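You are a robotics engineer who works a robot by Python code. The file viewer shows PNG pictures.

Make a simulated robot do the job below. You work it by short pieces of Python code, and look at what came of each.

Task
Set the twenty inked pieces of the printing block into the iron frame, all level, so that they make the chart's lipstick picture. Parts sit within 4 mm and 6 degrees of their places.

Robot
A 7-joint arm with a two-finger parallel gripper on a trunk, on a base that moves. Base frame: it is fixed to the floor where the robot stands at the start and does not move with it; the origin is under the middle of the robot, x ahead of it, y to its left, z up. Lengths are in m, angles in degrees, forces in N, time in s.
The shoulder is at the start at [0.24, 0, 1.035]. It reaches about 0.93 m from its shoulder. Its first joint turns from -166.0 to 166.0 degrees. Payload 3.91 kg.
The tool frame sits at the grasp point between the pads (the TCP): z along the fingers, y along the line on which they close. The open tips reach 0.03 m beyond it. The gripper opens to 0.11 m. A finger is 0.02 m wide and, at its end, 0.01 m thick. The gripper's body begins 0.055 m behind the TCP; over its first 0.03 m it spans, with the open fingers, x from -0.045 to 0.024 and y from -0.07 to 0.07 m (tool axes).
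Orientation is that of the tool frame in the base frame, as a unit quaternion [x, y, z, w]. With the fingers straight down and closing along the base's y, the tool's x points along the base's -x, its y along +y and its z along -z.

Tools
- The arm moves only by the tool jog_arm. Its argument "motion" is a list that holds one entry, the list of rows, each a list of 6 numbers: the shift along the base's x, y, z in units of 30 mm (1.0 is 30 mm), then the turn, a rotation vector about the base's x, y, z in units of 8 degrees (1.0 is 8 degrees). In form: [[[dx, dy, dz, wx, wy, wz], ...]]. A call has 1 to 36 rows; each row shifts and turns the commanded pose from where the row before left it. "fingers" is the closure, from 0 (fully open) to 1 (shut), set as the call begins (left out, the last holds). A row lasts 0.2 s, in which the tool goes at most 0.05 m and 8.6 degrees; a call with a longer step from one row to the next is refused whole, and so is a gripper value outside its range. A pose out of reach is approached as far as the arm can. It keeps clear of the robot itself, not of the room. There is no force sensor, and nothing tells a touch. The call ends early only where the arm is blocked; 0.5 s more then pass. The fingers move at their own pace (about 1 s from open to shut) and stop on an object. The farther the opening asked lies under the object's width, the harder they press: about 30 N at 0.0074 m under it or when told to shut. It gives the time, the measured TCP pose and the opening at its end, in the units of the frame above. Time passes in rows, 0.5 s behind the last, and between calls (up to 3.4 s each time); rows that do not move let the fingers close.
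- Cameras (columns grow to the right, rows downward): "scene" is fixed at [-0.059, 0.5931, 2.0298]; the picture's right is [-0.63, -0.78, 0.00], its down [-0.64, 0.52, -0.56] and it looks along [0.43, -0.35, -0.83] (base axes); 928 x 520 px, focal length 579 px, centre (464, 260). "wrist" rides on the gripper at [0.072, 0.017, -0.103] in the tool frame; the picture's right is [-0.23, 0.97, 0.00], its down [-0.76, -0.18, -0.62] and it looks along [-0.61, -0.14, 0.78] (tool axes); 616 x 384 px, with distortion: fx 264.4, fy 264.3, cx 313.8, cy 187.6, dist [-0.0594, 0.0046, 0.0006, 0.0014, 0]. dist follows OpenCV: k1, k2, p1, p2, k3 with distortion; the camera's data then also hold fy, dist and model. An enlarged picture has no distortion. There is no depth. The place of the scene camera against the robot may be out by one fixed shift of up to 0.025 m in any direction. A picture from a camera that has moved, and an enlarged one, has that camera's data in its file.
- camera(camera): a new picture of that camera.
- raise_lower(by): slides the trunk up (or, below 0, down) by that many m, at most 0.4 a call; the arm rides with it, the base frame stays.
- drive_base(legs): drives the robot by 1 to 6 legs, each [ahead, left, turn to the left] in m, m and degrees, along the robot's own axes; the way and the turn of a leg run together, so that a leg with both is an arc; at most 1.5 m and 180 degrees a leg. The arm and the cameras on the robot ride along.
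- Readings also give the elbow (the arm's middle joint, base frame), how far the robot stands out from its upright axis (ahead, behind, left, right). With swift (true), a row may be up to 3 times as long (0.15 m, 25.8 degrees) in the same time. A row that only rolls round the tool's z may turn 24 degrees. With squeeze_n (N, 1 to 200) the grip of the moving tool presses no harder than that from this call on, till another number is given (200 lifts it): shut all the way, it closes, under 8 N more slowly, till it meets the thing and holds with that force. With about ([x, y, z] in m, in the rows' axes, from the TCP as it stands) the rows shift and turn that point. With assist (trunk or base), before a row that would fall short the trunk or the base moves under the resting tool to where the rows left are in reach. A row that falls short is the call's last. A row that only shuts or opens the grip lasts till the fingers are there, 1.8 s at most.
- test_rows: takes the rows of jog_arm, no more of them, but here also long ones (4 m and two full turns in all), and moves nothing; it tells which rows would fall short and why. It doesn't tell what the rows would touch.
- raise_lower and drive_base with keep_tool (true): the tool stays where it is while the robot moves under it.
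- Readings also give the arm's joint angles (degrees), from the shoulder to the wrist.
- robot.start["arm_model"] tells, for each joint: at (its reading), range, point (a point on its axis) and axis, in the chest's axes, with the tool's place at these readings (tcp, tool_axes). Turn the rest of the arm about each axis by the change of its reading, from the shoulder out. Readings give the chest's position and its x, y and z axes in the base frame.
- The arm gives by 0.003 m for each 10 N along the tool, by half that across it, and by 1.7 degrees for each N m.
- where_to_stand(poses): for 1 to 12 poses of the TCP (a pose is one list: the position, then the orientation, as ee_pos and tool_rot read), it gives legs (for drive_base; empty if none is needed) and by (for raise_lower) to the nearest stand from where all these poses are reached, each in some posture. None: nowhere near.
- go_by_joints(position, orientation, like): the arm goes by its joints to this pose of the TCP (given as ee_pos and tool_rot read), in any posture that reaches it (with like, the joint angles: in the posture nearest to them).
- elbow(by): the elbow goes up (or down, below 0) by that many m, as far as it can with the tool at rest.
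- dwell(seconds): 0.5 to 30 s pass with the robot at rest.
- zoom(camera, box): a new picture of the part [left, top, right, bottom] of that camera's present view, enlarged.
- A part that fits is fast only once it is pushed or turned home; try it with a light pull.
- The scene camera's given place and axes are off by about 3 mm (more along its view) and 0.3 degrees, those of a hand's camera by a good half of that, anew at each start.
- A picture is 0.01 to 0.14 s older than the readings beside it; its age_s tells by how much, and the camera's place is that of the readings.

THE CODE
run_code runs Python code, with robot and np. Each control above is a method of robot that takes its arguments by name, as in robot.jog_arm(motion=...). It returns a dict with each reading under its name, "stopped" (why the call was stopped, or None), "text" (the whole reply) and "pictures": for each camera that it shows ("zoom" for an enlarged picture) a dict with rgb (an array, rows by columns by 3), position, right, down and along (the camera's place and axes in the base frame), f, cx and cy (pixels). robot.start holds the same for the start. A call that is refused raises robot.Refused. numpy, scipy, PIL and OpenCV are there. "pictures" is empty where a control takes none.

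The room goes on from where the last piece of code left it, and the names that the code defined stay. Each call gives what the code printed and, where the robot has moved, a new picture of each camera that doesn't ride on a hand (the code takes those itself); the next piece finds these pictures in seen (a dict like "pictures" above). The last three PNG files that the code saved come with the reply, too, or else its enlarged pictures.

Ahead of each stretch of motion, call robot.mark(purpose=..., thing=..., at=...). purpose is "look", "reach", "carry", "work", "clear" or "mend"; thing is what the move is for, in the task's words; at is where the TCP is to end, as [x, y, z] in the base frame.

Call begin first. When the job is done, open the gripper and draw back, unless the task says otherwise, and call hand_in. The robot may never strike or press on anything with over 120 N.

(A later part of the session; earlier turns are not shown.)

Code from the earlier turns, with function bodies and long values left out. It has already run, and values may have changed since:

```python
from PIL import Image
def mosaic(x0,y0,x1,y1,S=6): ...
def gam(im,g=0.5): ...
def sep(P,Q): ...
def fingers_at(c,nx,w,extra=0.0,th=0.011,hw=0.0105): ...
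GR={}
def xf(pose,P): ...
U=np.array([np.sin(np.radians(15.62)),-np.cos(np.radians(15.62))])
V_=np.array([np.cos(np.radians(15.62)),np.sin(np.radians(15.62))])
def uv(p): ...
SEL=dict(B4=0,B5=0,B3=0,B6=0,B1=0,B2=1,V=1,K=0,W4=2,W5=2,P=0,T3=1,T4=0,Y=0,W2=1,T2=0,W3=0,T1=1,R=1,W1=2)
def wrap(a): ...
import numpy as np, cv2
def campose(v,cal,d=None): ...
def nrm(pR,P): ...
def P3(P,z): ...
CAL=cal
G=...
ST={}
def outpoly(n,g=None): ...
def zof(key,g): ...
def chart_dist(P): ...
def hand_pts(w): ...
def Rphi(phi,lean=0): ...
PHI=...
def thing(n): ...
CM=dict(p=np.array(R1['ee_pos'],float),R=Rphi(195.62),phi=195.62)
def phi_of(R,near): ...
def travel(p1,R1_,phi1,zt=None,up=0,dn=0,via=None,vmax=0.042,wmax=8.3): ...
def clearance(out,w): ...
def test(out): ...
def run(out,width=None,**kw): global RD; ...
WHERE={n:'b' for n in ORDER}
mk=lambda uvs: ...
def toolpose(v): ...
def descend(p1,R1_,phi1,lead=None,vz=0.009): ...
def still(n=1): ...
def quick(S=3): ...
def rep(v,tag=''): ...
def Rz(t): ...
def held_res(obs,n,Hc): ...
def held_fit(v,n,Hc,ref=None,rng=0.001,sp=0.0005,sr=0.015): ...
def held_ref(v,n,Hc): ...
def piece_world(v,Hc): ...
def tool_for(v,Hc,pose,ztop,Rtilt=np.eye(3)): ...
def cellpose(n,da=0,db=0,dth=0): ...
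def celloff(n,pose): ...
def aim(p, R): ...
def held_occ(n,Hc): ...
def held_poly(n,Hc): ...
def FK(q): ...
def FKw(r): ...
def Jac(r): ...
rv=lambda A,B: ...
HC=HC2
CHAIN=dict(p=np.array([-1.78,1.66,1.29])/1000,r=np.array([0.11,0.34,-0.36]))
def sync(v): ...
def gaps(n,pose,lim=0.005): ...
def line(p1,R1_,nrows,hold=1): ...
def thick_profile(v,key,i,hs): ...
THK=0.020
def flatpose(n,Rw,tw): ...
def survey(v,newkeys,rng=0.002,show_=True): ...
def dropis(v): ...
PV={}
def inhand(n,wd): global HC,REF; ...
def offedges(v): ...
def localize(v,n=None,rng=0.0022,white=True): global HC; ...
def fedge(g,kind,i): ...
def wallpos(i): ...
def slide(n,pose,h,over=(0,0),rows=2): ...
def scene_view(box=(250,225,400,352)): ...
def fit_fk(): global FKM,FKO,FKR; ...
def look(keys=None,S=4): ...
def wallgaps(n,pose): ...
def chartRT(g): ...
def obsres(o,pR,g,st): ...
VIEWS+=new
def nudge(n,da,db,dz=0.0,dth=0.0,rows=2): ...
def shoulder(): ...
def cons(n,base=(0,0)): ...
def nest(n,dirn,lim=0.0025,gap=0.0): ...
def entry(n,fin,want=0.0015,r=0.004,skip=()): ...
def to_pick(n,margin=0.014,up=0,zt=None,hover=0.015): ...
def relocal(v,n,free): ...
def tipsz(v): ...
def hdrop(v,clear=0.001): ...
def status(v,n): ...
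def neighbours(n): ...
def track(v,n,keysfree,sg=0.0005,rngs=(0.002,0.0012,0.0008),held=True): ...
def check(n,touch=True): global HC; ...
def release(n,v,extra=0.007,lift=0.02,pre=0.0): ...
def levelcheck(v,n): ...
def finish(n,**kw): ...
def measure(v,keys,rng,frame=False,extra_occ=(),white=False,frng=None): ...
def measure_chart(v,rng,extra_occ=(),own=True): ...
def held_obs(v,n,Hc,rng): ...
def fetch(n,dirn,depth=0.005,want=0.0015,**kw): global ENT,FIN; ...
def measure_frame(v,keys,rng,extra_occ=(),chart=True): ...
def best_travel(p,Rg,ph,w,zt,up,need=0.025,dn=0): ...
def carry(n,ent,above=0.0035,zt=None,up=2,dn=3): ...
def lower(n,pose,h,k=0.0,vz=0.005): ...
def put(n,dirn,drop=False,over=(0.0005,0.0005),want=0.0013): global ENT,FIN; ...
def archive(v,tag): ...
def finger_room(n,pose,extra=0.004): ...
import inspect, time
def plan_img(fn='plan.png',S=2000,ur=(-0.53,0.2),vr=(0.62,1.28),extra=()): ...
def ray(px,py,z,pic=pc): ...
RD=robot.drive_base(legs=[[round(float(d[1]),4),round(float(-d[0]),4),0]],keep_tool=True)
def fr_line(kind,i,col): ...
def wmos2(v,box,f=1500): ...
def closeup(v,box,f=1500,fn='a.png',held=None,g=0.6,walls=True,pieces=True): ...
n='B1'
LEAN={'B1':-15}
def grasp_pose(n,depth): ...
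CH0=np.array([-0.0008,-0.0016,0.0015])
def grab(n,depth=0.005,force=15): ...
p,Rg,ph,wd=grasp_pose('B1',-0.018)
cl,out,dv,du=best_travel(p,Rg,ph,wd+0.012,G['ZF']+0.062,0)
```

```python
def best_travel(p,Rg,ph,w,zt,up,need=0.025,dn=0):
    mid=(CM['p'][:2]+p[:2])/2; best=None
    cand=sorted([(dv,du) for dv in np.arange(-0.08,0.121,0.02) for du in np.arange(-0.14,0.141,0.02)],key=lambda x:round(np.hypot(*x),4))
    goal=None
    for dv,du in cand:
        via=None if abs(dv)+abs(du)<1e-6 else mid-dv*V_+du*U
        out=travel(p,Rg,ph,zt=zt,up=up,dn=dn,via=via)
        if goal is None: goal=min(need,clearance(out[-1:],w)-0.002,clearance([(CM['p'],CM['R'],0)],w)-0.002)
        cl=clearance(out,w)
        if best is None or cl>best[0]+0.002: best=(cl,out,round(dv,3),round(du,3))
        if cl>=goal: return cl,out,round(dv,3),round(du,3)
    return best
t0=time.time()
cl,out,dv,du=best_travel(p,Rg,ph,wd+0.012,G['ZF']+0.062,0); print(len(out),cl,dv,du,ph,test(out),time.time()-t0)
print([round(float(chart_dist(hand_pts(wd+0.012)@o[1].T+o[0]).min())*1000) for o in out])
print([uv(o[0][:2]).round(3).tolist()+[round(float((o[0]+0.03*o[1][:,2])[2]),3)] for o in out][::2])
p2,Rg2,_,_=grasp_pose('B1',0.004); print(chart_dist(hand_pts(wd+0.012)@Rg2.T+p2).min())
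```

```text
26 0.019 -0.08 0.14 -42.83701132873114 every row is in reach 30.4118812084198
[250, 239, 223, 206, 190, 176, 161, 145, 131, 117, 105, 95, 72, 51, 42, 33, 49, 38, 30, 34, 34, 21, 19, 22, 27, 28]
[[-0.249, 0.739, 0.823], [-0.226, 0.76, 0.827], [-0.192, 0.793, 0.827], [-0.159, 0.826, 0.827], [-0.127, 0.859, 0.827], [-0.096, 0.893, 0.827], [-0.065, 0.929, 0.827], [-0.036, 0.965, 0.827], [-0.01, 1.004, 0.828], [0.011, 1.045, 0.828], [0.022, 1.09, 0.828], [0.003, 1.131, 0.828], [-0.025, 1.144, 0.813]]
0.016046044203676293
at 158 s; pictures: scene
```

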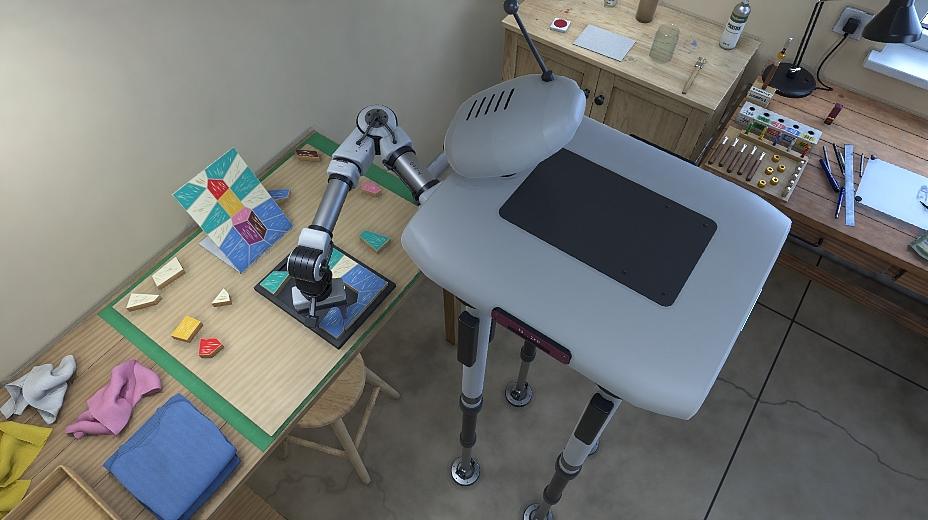

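```python
robot.mark(purpose='reach',thing=thing('B1'),at=p2.round(4).tolist())
run(out+[out[-1]],wd+0.012)
v=look(); survey(v,[('B1','b')]); sync(v); PV['B1']=[v]
```

```text
t=163.1 rows=27 stopped=None pos=[1.0943, 0.3347, 0.8357] err=[-0.7 -1.4 -0.4] [-0.14  0.25 -0.21] w=0.0741 J=[27.3, 97.3, -105.9, 51.4, -59.4, 85.3, 78.9] elbow=[0.8313, 0.1085, 1.0719] chestz=1.0364
wrist 6 med/rms mm 0.008 0.010 d [ 0.36 -0.01  0.32 -0.24 -0.13  1.26]
   ('B1', 'b') shift [-0.39  0.22] 0.30 deg sd [0.22 0.13 1.71]
  true-cmd [ 0.94 -0.4   0.16] [-0.07  0.19 -0.23]  chain [-0.66 -1.68  1.8 ] [-0.26  0.97 -0.48]
at 163 s; pictures: scene, a.png
```

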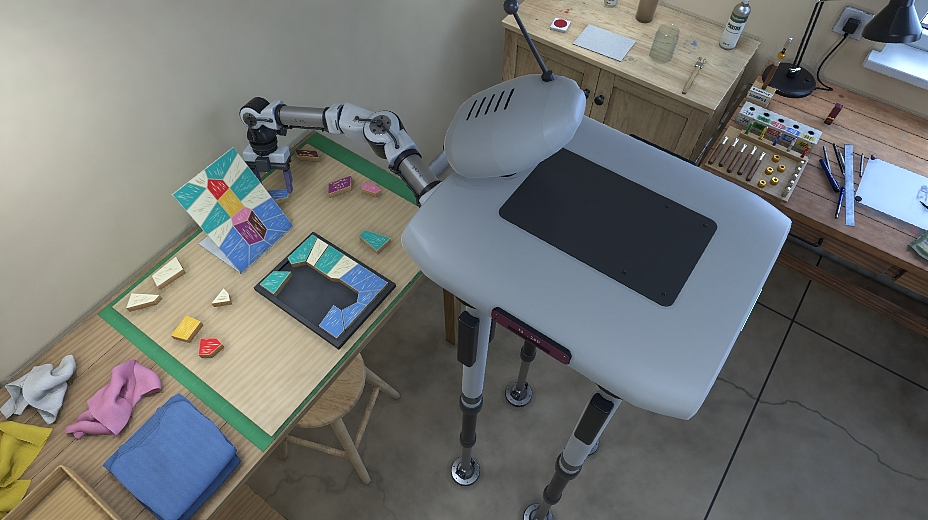

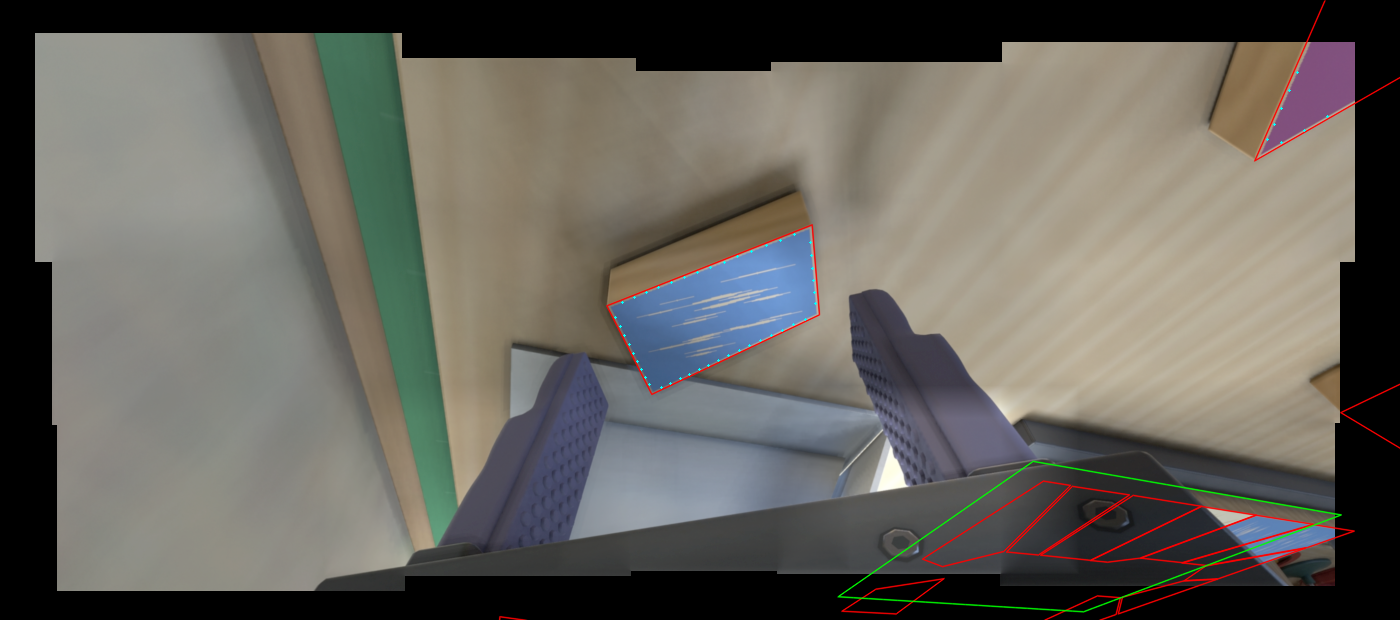

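```python
v=grab('B1',depth=0.004)
print('tip depth',(G['ZB']-tipsz(v)[:,2])*1000)
FIN=nest('B1',(-1,-1)); ENT=entry('B1',FIN,0.0018); print('  fin',(FIN*1000).round(2),gaps('B1',cellpose('B1',*FIN)),'entry',(ENT*1000).round(2),gaps('B1',cellpose('B1',*ENT)),finger_room('B1',cellpose('B1',*FIN)))
p,Rg=tool_for(v,HC,cellpose('B1',*ENT),G['ZF']+THK+0.0035); ph=phi_of(Rg,PHI['B1'][1]); mid=(CM['p'][:2]+p[:2])/2
for dv,du in [(-0.08,0.14),(-0.06,0.14),(-0.04,0.12),(-0.08,0.16),(-0.1,0.16),(-0.06,0.12)]:
    out=travel(p,Rg,ph,zt=p[2]+0.02,up=2,dn=2,via=mid-dv*V_+du*U); print(dv,du,len(out),clearance(out,0.062),[round(float(chart_dist(hand_pts(0.062)@o[1].T+o[0]).min())*1000) for o in out[:16]])
```

```text
room [(0.0058, 'B1'), (0.0913, 'V')]
  pred [-0.09  0.05 -0.18]
t=164.2 rows=5 stopped=None pos=[1.0923, 0.3365, 0.8145] err=[-2.4  0.2  0.2] [0.35 0.03 0.04] w=0.0741 J=[27.8, 95.7, -106.4, 52.5, -60.2, 83.1, 78.5] elbow=[0.829, 0.1051, 1.0619] chestz=1.0364
wrist 4 med/rms mm 0.012 0.016 d [-0.18  0.01  1.46  0.89  0.92 -0.22]
  true-cmd [-1.02 -0.02  0.79] [ 0.44 -0.11  0.  ]  chain [-1.68 -1.7   2.59] [ 0.17  0.86 -0.48]
  depth before closing 3.00
t=165.4 rows=1 stopped=None pos=[1.0923, 0.3364, 0.8148] err=[-1.4  0.1 -0.3] [-0.09  0.14  0.04] w=0.0615 J=[27.9, 95.8, -106.4, 52.6, -60.2, 83.1, 78.5] elbow=[0.829, 0.1051, 1.0619] chestz=1.0364
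wrist 3 med/rms mm 0.010 0.015 d [ 0.11 -0.09  1.53  0.29  0.45 -0.84]
  ref res [(0, 20, -0.013), (1, 12, -0.012), (2, 20, -0.016), (3, 9, -0.059)]
  true-cmd [ 0.42 -0.28  0.3 ] [-0.01 -0.06 -0.04]  chain [-1.26 -1.98  2.89] [ 0.16  0.8  -0.52]
  width 61.5 of 62.5, depth 3.75, moved [ 0.1  -0.52] -0.1 cam sd [0.49 0.49 0.19 0.94 0.95 1.2 ]
tip depth [7.36290032 6.84973107 2.13117847 1.61800922]
  fin [-0.86 -0.84] {'left': 0.0, 'B3': 0.0} entry [0.94 1.26] {'left': 1.8, 'B3': 1.8} [(3.2, 'B3'), (29.3, 'B4'), (49.5, 'B6')]
-0.08 0.14 35 0.01 [25, 27, 22, 18, 17, 21, 29, 39, 37, 31, 39, 38, 13, 10, 13, 32]
-0.06 0.14 35 0.014 [25, 27, 21, 16, 14, 15, 29, 40, 40, 38, 48, 44, 23, 21, 22, 40]
-0.04 0.12 35 0.005 [25, 27, 21, 12, 6, 5, 20, 26, 25, 32, 46, 31, 16, 21, 27, 46]
-0.08 0.16 35 0.019 [25, 27, 22, 19, 20, 26, 37, 52, 56, 50, 49, 60, 33, 19, 21, 31]
-0.1 0.16 35 0.008 [25, 27, 22, 20, 23, 31, 40, 52, 54, 45, 40, 50, 25, 8, 10, 22]
-0.06 0.12 35 0.006 [25, 27, 21, 14, 10, 8, 20, 26, 22, 26, 39, 23, 6, 12, 21, 39]
at 165 s; pictures: scene, g.png
```

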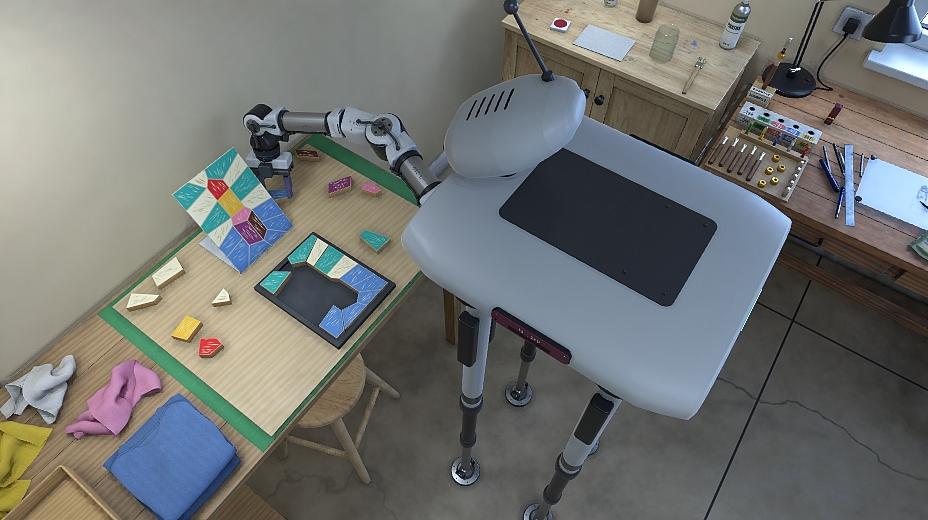

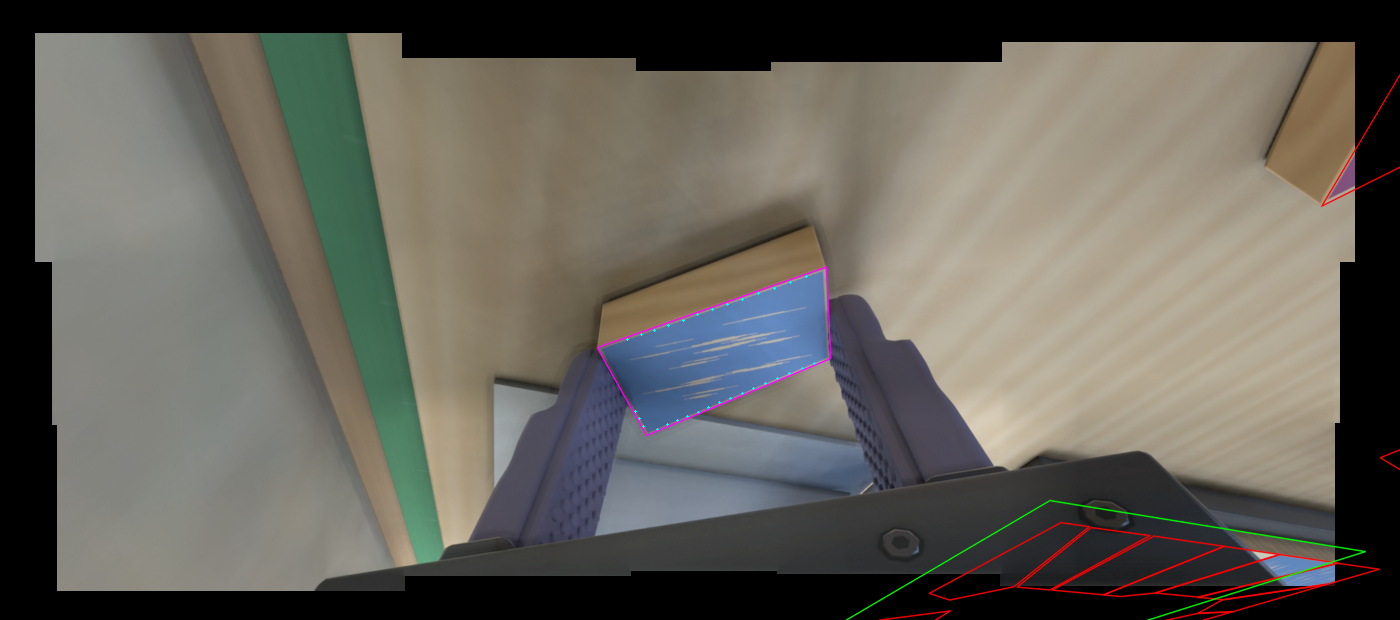

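```python
out=travel(p,Rg,ph,zt=p[2]+0.02,up=2,dn=2,via=mid+0.07*V_+0.16*U); cl=clearance(out,0.062); ts=test(out+[out[-1]]); print(len(out),cl,ts)
assert cl>0.015 and 'every row' in ts
robot.mark(purpose='carry',thing=thing('B1'),at=tool_for(v,HC,cellpose('B1'),G['ZF'])[0].round(4).tolist())
run(out+[out[-1]])
v=check('B1')
```

```text
35 0.018 every row is in reach
t=172.7 rows=36 stopped=None pos=[0.6821, 0.4411, 0.8429] err=[ 1.2  1.2 -2. ] [ 0.41  0.08 -0.08] w=0.0616 J=[24.6, 105.0, -94.4, 139.2, -97.4, 82.1, -64.3] elbow=[0.8235, 0.1298, 1.1248] chestz=1.0347
  held: edges [(0, 20), (1, 12), (2, 20), (3, 6)] slip mm [ 0.02 -0.07 -0.01] deg [-0.05  0.01  0.02] chi 0.05
wrist 30 med/rms mm 0.028 0.060 d [-0.73  0.58  1.26 -0.13  0.17 -1.38]
  true-cmd [-0.38  0.1  -1.87] [ 0.31  0.14 -0.07]  chain [-1.64 -1.88  1.03] [ 0.47  0.94 -0.59]
  B1: off [0.49 0.8 ] -0.05deg, under 21.61 above floor, tilt [0.34 0.1 ], tips 14.48 over tops, gaps {'left': 1.34, 'B3': 1.44} cam sd [0.03 0.04 0.05]
   off edges [(('B6', 'f'), 4, 0.18)]
at 173 s; pictures: scene, a.png
```

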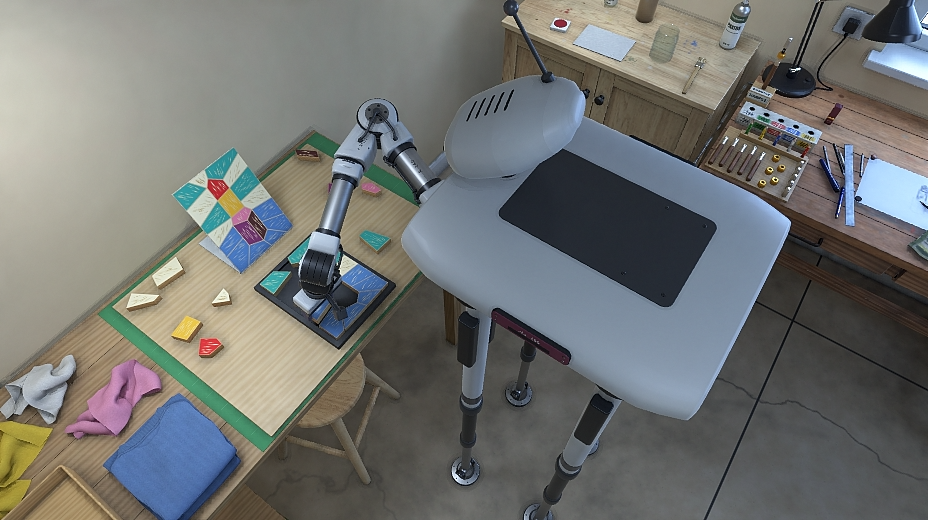

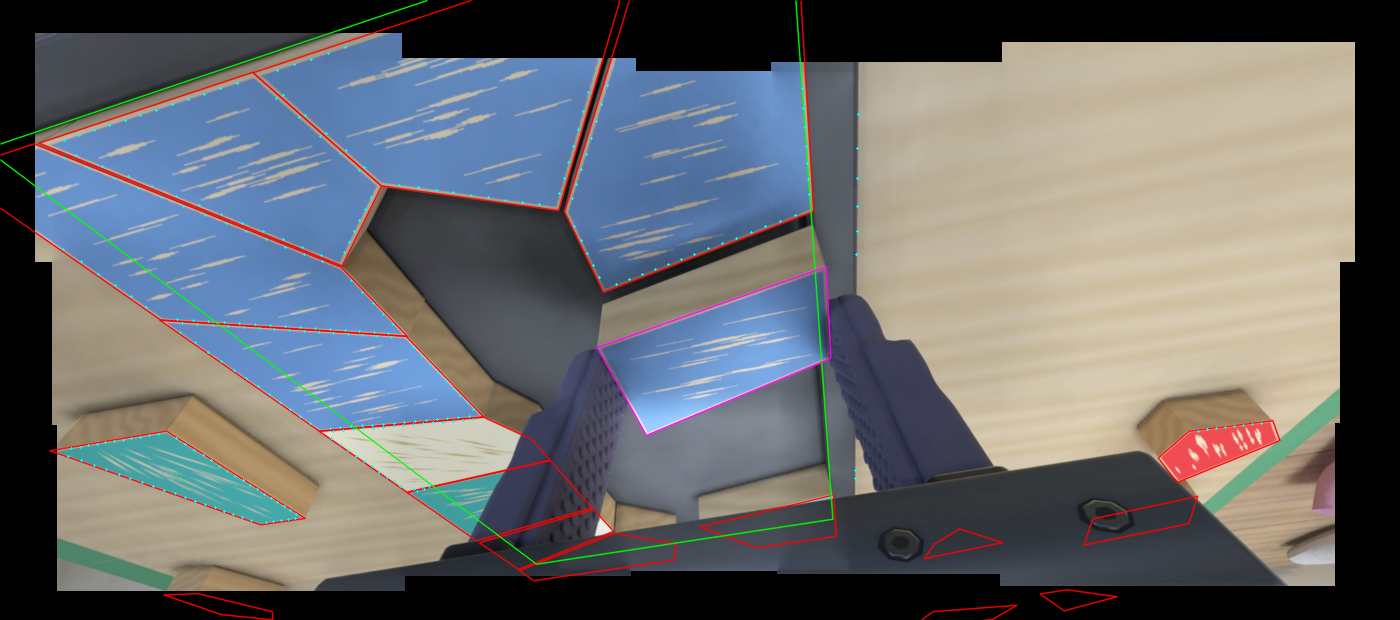

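```python
v=put('B1',(-1,-1),over=(0.0005,0.0009),want=0.0018)
```

```text
move [  0.41  -0.07 -20.03] pred [0. 0. 0.]
t=174.3 rows=7 stopped=None pos=[0.6811, 0.4397, 0.8218] err=[ 0.1 -0.2 -1.2] [ 0.41  0.25 -0.17] w=0.0616 J=[23.7, 103.6, -98.0, 139.1, -101.0, 81.1, -63.1] elbow=[0.8249, 0.1343, 1.1114] chestz=1.0347
  held: edges [(0, 20), (1, 12), (2, 20), (3, 5)] slip mm [-0.   -0.01  0.01] deg [-0.01  0.01  0.01] chi 0.06
wrist 26 med/rms mm 0.033 0.063 d [-1.81  0.47  0.58  0.05  1.57  0.33]
  true-cmd [-0.17  0.19 -0.73] [ 0.32  0.18 -0.1 ]  chain [-1.81 -1.69  0.3 ] [ 0.79  1.13 -0.69]
  B1: off [0.43 1.06] -0.09deg, under 0.86 above floor, tilt [0.37 0.1 ], tips -6.27 over tops, gaps {'left': 1.25, 'B3': 1.74} cam sd [0.03 0.04 0.04]
   off edges [(('B6', 'f'), 2, -0.21), (('B6', 'f'), 4, 0.18)]
  move [-3.34  1.23 -0.08] [-0.33 -0.2   0.09]
t=175.1 rows=3 stopped=None pos=[0.6789, 0.4412, 0.8225] err=[ 1.4 -0.1  0.3] [-0.39 -0.07  0.07] w=0.0616 J=[22.5, 103.8, -98.2, 138.9, -100.5, 81.8, -62.7] elbow=[0.8233, 0.1446, 1.118] chestz=1.0347
  held: edges [(0, 20), (1, 12), (2, 20), (3, 5)] slip mm [0.01 0.   0.  ] deg [ 0.   -0.01  0.  ] chi 0.05
wrist 26 med/rms mm 0.034 0.066 d [-0.15 -0.29  0.75  0.68  1.47 -2.99]
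   moved B3 [-0.41 -0.28 -4.12] -> [-0.38 -0.66 -1.13] sd [0.06 0.03 1.53]
  true-cmd [ 0.42 -0.16 -0.28] [-0.47 -0.1  -0.06]  chain [-1.39 -1.85  0.02] [ 0.33  1.03 -0.75]
  B1: off [-0.69 -1.39] -0.06deg, under 0.54 above floor, tilt [-0.48  0.03], tips -7.15 over tops, gaps {'left': 0.14, 'B3': -0.12} cam sd [0.03 0.04 0.04]
   off edges [(('B6', 'f'), 2, -0.18), (('B6', 'f'), 4, 0.18)]
at 175 s; pictures: scene, a.png
```

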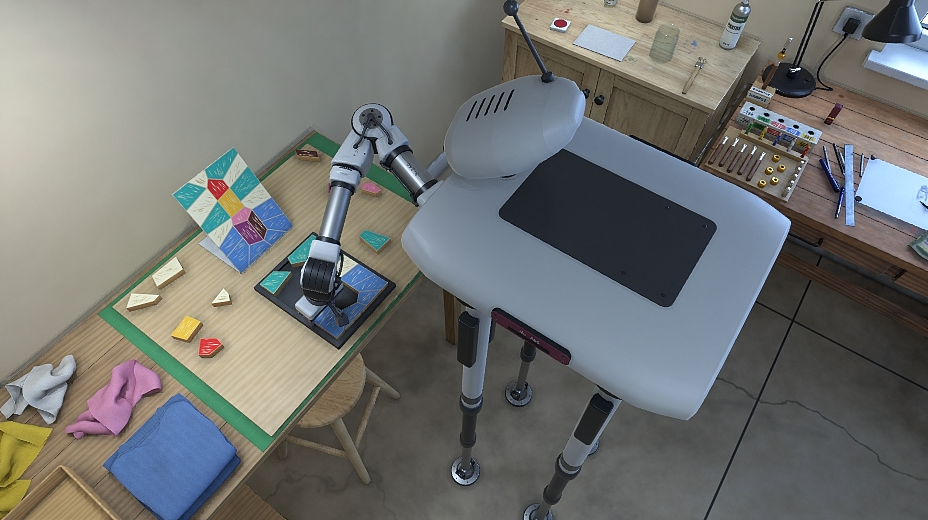

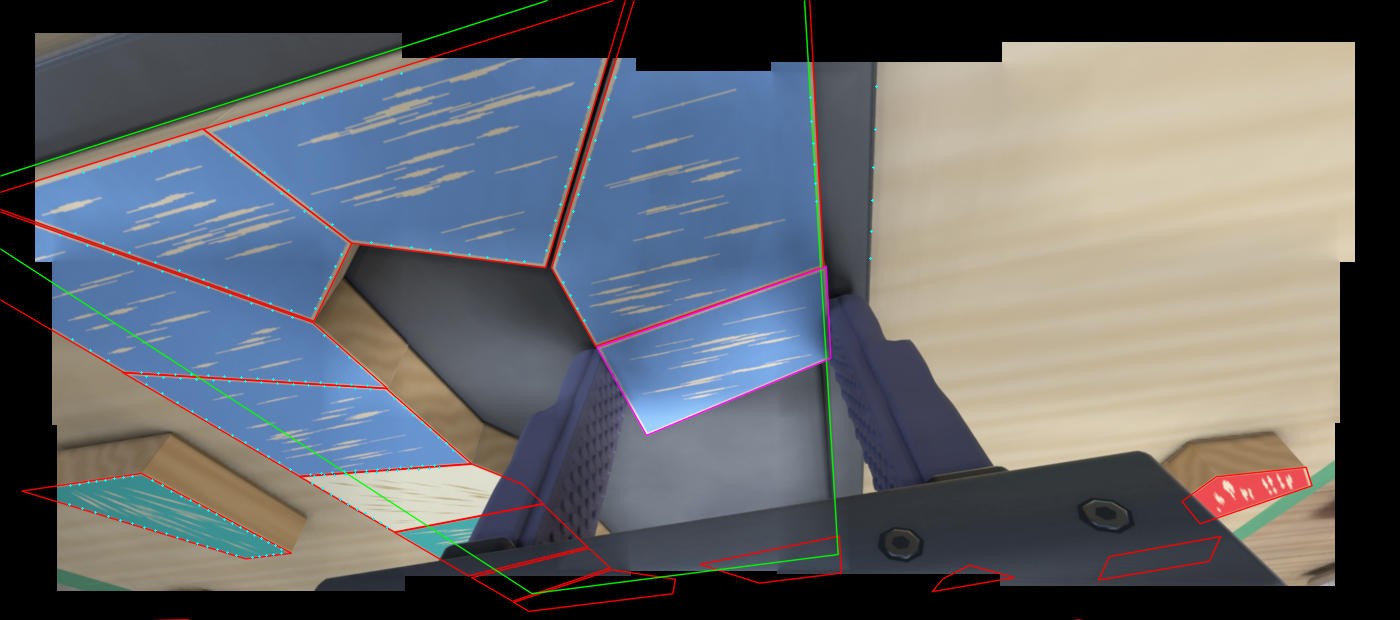

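```python
finish('B1')
for n in ('V','K','P'):
    for i,g in enumerate(GR[n][:4]): print(n,i,g)
```

```text
t=176.7 rows=5 stopped=None pos=[0.6785, 0.4403, 0.843] err=[ 0.6 -0.9  1.1] [-0.03 -0.12  0.24] w=0.0684 J=[23.3, 105.4, -94.8, 139.2, -97.0, 82.7, -63.6] elbow=[0.8191, 0.1363, 1.1261] chestz=1.0347
wrist 31 med/rms mm 0.026 0.060 d [-0.68 -0.45 -0.46 -1.04  0.75 -1.87]
   moved B1 [-0.69 -1.39 -1.02] -> [-0.71 -1.22  0.98] sd [0.04 0.04 1.22]
  true-cmd [-1.21 -0.57  0.38] [-0.06 -0.12  0.21]  chain [-2.59 -2.42  0.4 ] [ 0.27  0.91 -0.53]
   off edges [(('B6', 'f'), 4, 0.17)]
   level B1: edges 4 dz -0.05+-0.14 tilt [-0.07 -0.04] [0.14 0.19]
  SET B1 [-0.71 -1.22] 0.06 {'left': 0.14, 'B3': 0.01}
V 0 {'c': array([-0.00916778, -0.06077083]), 'n': array([-0.38694673, -0.92210207]), 'w': np.float64(0.06239179912602305), 'kind': 'vtx13', 'off': np.float64(0.0034558167349069187), 'blk': ['P', 'K', 'B3', 'B4']}
V 1 {'c': array([-0.01262119, -0.05984177]), 'n': array([9.99999883e-01, 4.83999896e-04]), 'w': np.float64(0.036607548216606375), 'kind': 'par52', 'off': np.float64(0.0), 'blk': ['B1', 'K', 'B3']}
K 0 {'c': array([ 0.0185025 , -0.05992678]), 'n': array([9.99999749e-01, 7.09217659e-04]), 'w': np.float64(0.024951946104024205), 'kind': 'par52', 'off': np.float64(0.0), 'blk': ['V', 'B2', 'B6']}
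P 0 {'c': array([ 0.00285435, -0.01743153]), 'n': array([7.42438102e-04, 9.99999724e-01]), 'w': np.float64(0.03039891502118459), 'kind': 'vtx15', 'off': np.float64(-0.002272696655076868), 'blk': ['Y', 'V', 'K']}
at 177 s; pictures: scene, z.png
```

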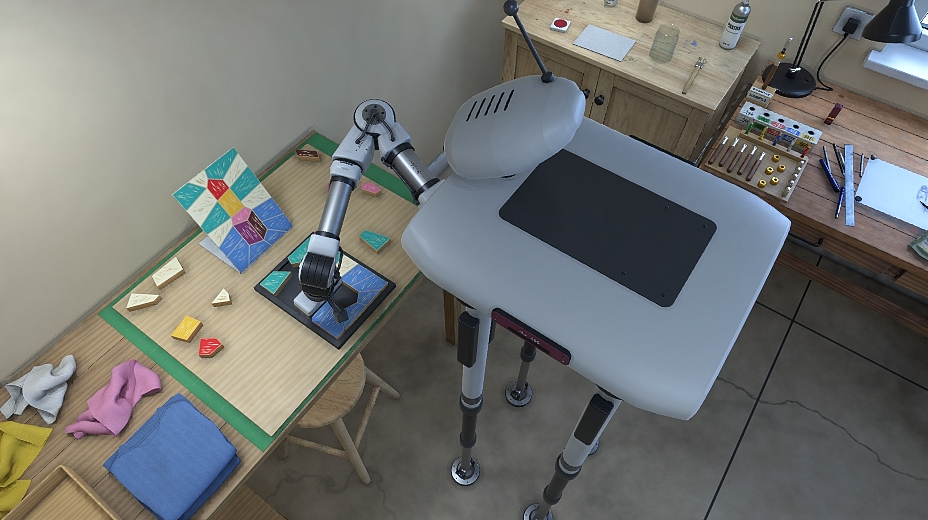

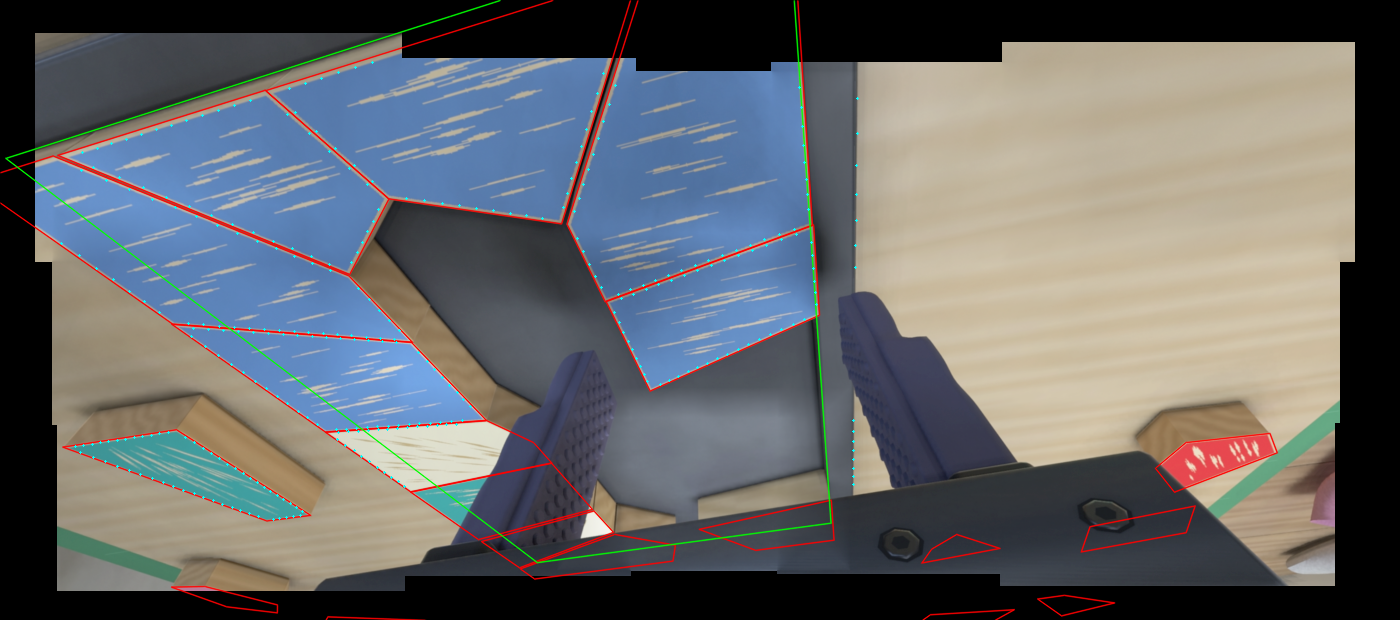

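```python
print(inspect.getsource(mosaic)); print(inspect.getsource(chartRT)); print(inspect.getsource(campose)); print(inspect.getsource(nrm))
print(len(VIEWS),[ (k,len(x)) for k,x in PV.items()])
print(outpoly('V')*1000,outpoly('K')*1000)
```

```text
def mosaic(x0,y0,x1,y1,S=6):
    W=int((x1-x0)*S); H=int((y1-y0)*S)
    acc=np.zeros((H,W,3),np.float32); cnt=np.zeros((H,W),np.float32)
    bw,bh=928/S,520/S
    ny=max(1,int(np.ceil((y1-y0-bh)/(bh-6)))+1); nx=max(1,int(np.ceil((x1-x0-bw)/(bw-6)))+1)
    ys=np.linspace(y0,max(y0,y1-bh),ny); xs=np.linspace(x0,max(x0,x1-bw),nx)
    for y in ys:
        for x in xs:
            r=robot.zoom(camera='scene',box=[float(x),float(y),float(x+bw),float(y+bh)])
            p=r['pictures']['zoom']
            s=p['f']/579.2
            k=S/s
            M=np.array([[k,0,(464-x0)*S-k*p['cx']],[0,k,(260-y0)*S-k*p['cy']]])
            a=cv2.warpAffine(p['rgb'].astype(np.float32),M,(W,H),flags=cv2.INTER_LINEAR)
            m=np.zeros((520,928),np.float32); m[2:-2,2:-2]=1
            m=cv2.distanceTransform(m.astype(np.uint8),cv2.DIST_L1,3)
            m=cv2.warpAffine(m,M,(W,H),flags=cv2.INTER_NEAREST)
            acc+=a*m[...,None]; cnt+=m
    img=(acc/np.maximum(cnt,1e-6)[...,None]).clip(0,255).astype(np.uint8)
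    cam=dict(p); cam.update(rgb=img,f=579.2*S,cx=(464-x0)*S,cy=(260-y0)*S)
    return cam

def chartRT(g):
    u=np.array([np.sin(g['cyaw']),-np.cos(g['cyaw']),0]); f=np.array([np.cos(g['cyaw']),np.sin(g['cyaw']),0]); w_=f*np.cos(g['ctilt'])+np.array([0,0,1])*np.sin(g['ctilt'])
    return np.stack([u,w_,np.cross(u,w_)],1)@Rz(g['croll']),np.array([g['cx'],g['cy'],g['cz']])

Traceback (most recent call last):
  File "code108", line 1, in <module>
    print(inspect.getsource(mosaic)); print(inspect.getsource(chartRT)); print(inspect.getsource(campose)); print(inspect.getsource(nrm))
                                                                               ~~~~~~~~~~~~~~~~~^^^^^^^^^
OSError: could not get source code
at 177 s; pictures: none, as the robot has not moved
```

```python
print(len(VIEWS),[ (k,len(x)) for k,x in PV.items()])
print((outpoly('V')*1000).round(1),(outpoly('K')*1000).round(1))
def sample_view(v,P):
    pR=campose(v,CAL); xy,zz=nrm(pR,P.reshape(-1,3)); acc=np.zeros((len(xy),3),np.float32); cnt=np.zeros(len(xy),np.float32); sh=P.shape[:2]
    for t in v['tiles']:
        mx=(xy[:,0]*t['f']+t['cx']-0.5).astype(np.float32).reshape(sh); my=(xy[:,1]*t['f']+t['cy']-0.5).astype(np.float32).reshape(sh)
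        h,w=t['rgb'].shape[:2]; m=(np.minimum(np.minimum(mx,w-1-mx),np.minimum(my,h-1-my)).clip(0)*(zz.reshape(sh)>0)).ravel()
        acc+=cv2.remap(t['rgb'],mx,my,cv2.INTER_LINEAR).reshape(-1,3)*m[:,None]; cnt+=m
    return (acc/np.maximum(cnt,1e-6)[:,None]).reshape(*sh,3).astype(np.uint8)
def grid(a0,a1,b0,b1,S):
    a=np.arange(a0,a1,1/S); b=np.arange(b1,b0,-1/S); return np.stack(np.meshgrid(a,b),-1)
def rect_piece(v,key,box,S=6000):
    g=grid(*box,S); P=P3(xf(ST[key],g.reshape(-1,2)*G['sc']),zof(key,G)).reshape(*g.shape[:2],3); return sample_view(v,P)
def rect_chart(v,box,S=6000):
    g=grid(*box,S); R_,t_=chartRT(G); P=(np.c_[g.reshape(-1,2)*G['csc'],np.zeros(g.shape[0]*g.shape[1])]@R_.T+t_).reshape(*g.shape[:2],3); return sample_view(v,P)
vs=scene_view((165,140,300,280)); box=(-0.04,0.04,-0.11,-0.015)
a=rect_chart(vs,box)
vs2=scene_view((285,135,400,210))
ims=[a]
for key in [('V','b'),('K','b')]:
    best=None
    for v in [x for l in PV.values() for x in l]+[x for x in VIEWS if x.get('kind')=='wrist']:
        sc_=sum(len(o['xy'])/o['mpp'] for o in v['obs'] if o['key']==key)
        if 'tiles' in v and (best is None or sc_>best[0]): best=(sc_,v)
    print(key,best[0]); ims.append(rect_piece(best[1],key,box))
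ims+= [rect_piece(vs2,('K','b'),box)]
Image.fromarray(gam(np.hstack(ims),0.7)).save('a.png')
```

```text
29 [('B5', 7), ('T2', 7), ('B6', 7), ('B2', 6), ('W5', 6), ('T4', 7), ('W3', 7), ('B4', 6), ('B3', 6), ('B1', 6)]
[[ -31.7  -87.7]
 [   5.9 -103.5]
 [   5.8  -34. ]
 [ -31.8  -20.2]] [[   6.2 -103.6]
 [  31.8  -87.6]
 [  31.8  -20.4]
 [   6.2  -34.2]]
('V', 'b') 395375.65536699834
('K', 'b') 0
at 177 s; pictures: a.png
```

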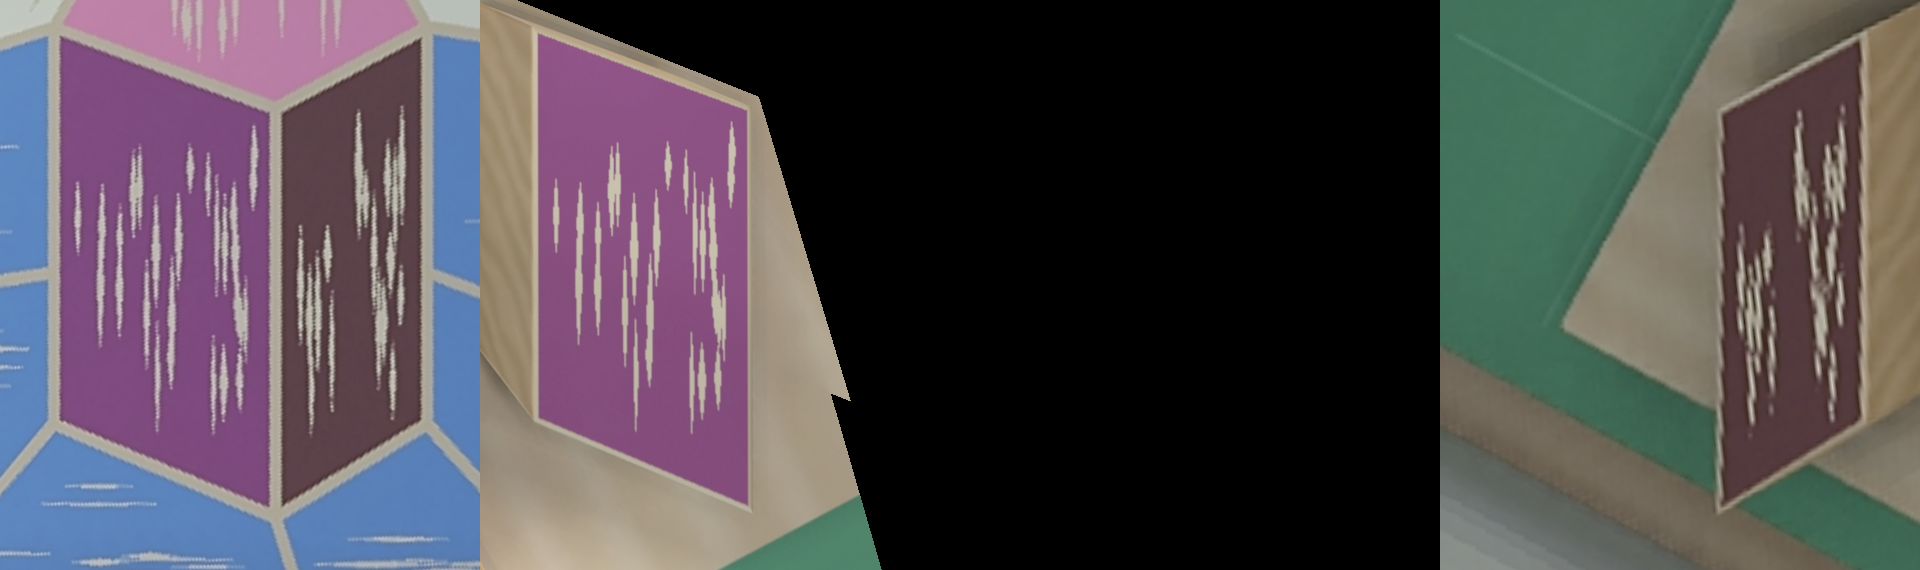

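```python
CH0=np.array([-0.0015,-0.0018,0.0013])
v=fetch('V',(-1,-1),depth=0.004,want=0.002)
```

```text
V rows 17 phi 78 chart 0.077 0.0 0.0 every row is in reach
t=180.5 rows=17 stopped=None pos=[1.0092, 0.1836, 0.8349] err=[-0.6 -1.4  0.8] [-0.07  0.09 -0.03] w=0.0514 J=[58.7, 99.2, -97.6, 94.8, -81.4, 81.7, -27.4] elbow=[0.7553, -0.0682, 1.0849] chestz=1.0329
wrist 13 med/rms mm 0.079 0.060 d [-0.47  0.6  -0.01 -2.95 -2.47  1.52]
   ('V', 'b') shift [-0.45  0.03] -0.06 deg sd [0.05 0.04 1.03]
   off edges [(('T3', 'b'), 3, -0.17)]
  true-cmd [0.4  0.9  0.88] [-0.05 -0.02  0.03]  chain [-2.2  -1.52  1.28] [ 0.22  0.9  -0.5 ]
  room [(0.0069, 'V'), (0.0401, 'P')]
  pred [ 0.42 -0.17  0.01]
t=181.5 rows=5 stopped=None pos=[1.0099, 0.183, 0.8148] err=[ 1.  -2.2 -0.3] [-0.07  0.09  0.03] w=0.0514 J=[58.7, 96.5, -98.5, 94.8, -84.1, 81.0, -27.2] elbow=[0.7579, -0.0716, 1.0699] chestz=1.0359
wrist 11 med/rms mm 0.066 0.044 d [-1.    0.46  0.21 -2.89 -0.57 -0.42]
   off edges [(('T3', 'b'), 3, -0.15)]
  true-cmd [ 1.13 -0.7  -0.48] [-0.06 -0.02  0.16]  chain [-1.07 -2.22  0.8 ] [ 0.17  0.88 -0.34]
  depth before closing 4.49
t=182.9 rows=1 stopped=None pos=[1.0098, 0.1831, 0.8147] err=[-0.3 -1.4  0.1] [-0.02  0.11 -0.14] w=0.0369 J=[58.7, 96.5, -98.5, 94.9, -84.1, 81.0, -27.2] elbow=[0.7579, -0.0716, 1.0699] chestz=1.0359
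wrist 10 med/rms mm 0.032 0.037 d [-0.5   0.28  0.05 -2.17  0.67 -0.99]
  ref res [(0, 12, -0.057), (1, 19, -0.237), (2, 12, -0.043), (3, 16, -0.027)]
  true-cmd [ 0.29  0.01 -0.18] [ 0.04  0.05 -0.02]  chain [-0.77 -2.21  0.62] [ 0.21  0.93 -0.36]
  width 36.9 of 37.6, depth 4.68, moved [ 0.96 -0.19] 0.12 cam sd [0.12 0.1  0.05 0.69 0.31 0.2 ]
  fin [-0.78 -0.52] {'B5': 1.37, 'B4': 0.0, 'B3': 0.0, 'B1': 0.31} entry [-0.08 -0.07] {'B5': 1.37, 'B4': 0.69, 'B3': 0.7, 'B1': 1.01}
V carry rows 19 phi 16 chart 0.091 0.0 0.0 every row is in reach
t=186.9 rows=19 stopped=None pos=[0.6867, 0.3901, 0.8446] err=[-0.6  0.2  0.6] [-0.04  0.08 -0.08] w=0.0369 J=[36.2, 108.0, -94.3, 138.3, -80.8, 73.9, 100.0] elbow=[0.8043, 0.0621, 1.145] chestz=1.0344
  held: edges [(0, 12), (1, 22), (2, 12), (3, 16)] slip mm [0.01 0.07 0.  ] deg [ 0.    0.01 -0.  ] chi 0.06
wrist 21 med/rms mm 0.019 0.066 d [-0.42  1.4  -0.13 -0.62  1.16  0.11]
   moved B4 [ 0.66 -0.68 -0.63] -> [ 0.67 -1.02  0.61] sd [0.15 0.48 2.64]
   moved B3 [-0.41 -0.66 -0.96] -> [-0.46 -0.86  1.43] sd [0.15 0.08 6.7 ]
   moved B1 [-0.71 -1.22  0.98] -> [-0.83 -1.38  2.55] sd [0.06 0.06 1.45]
  true-cmd [0.48 0.91 0.27] [ 0.04  0.13 -0.11]  chain [-0.3  -1.3   0.89] [ 0.25  1.06 -0.47]
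  V: off [-0.88  0.62] -0.11deg, under 23.77 above floor, tilt [0.08 0.11], tips 17.18 over tops, gaps {'B5': 2.39, 'B4': 1.36, 'B3': -0.06, 'B1': 0.3} cam sd [0.08 0.08 0.05]
   off edges [(('F', 'if'), 3, -0.29)]
at 187 s; pictures: scene, g.png, a.png
```

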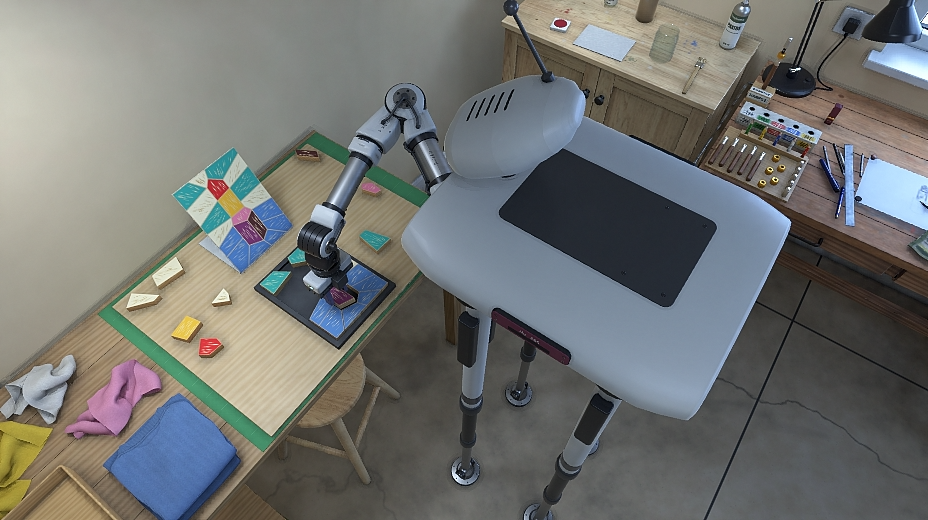

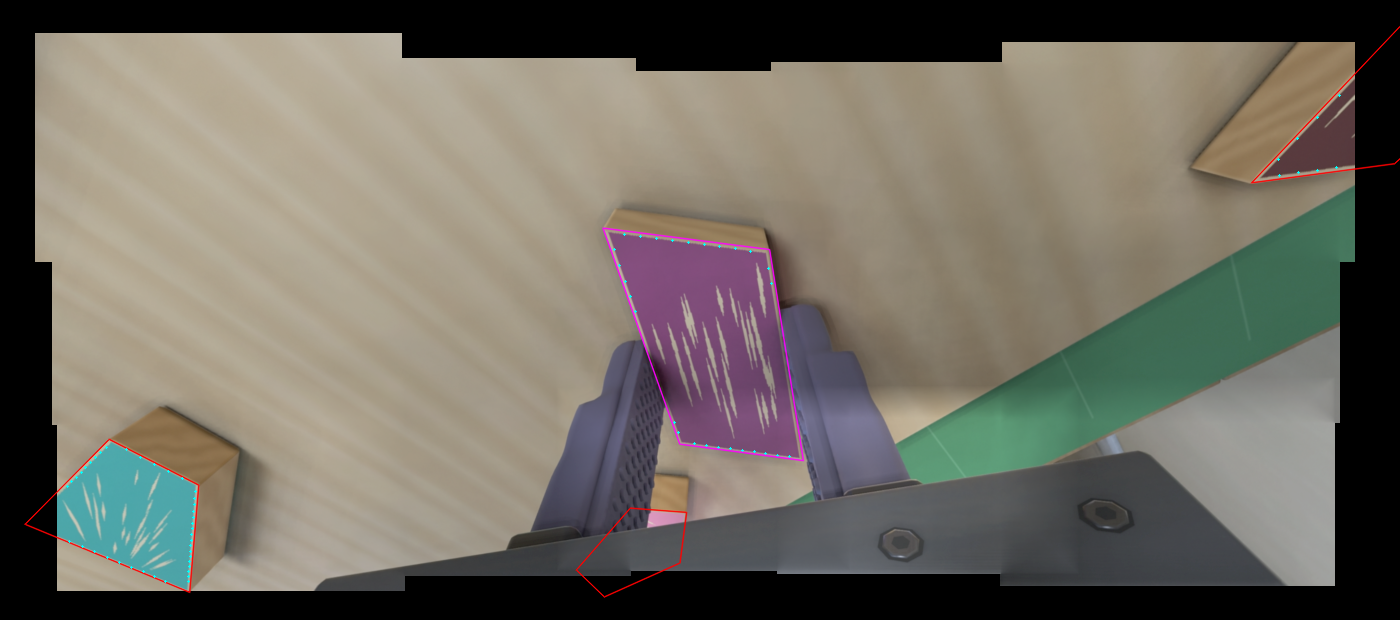

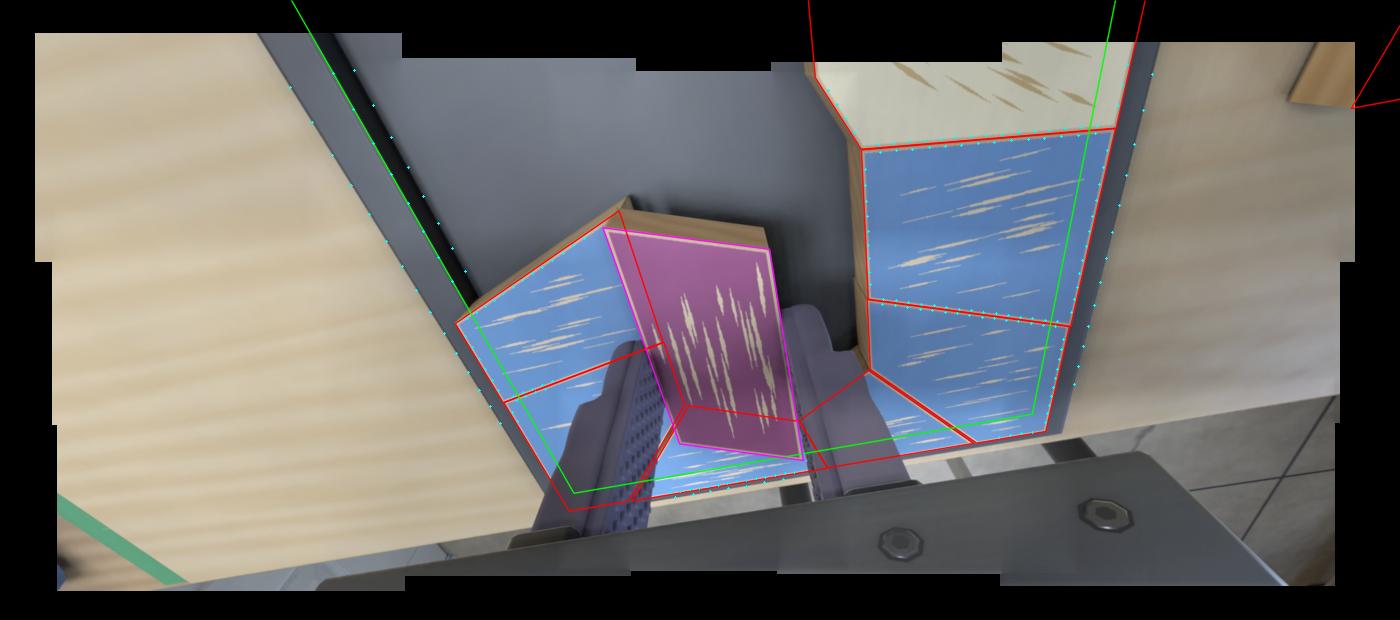

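```python
FIN=nest('V',(-1,-1)); ENT=entry('V',FIN,0.0019,skip=('B5',)); print(FIN,ENT,gaps('V',cellpose('V',*ENT)))
H=hdrop(PV['V'][-1],0.0016); print(H)
v=lower('V',cellpose('V',*ENT),H)
```

```text
[-0.0008666  -0.00084914] [0.0010334  0.00045086] {'B5': 1.23, 'B4': 1.93, 'B3': 1.9, 'B1': 2.22}
0.008140231083437643
  move [  0.25  -1.85 -15.63] pred [0. 0. 0.]
t=188.2 rows=6 stopped=None pos=[0.6874, 0.3863, 0.8283] err=[-0.6 -2.7 -0.3] [-0.2 -0.4 -0.2] w=0.0369 J=[35.7, 107.3, -97.0, 138.7, -83.5, 73.0, 100.8] elbow=[0.806, 0.0618, 1.1384] chestz=1.0344
  held: edges [(0, 12), (1, 22), (2, 12), (3, 16)] slip mm [0. 0. 0.] deg [ 0.01 -0.01  0.  ] chi 0.06
wrist 20 med/rms mm 0.024 0.080 d [ 0.03  1.15 -0.22  0.37  0.91 -0.58]
  true-cmd [ 0.15 -1.48  0.5 ] [-0.33 -0.23 -0.13]  chain [-0.14 -2.78  1.38] [-0.08  0.83 -0.6 ]
  V: off [2.8  0.31] -0.12deg, under 8.64 above floor, tilt [-0.39 -0.14], tips 1.95 over tops, gaps {'B5': 0.19, 'B4': 2.51, 'B3': 3.61, 'B1': 3.96} cam sd [0.07 0.07 0.04]
   off edges [(('F', 'if'), 3, -0.34)]
at 188 s; pictures: scene, a.png
```

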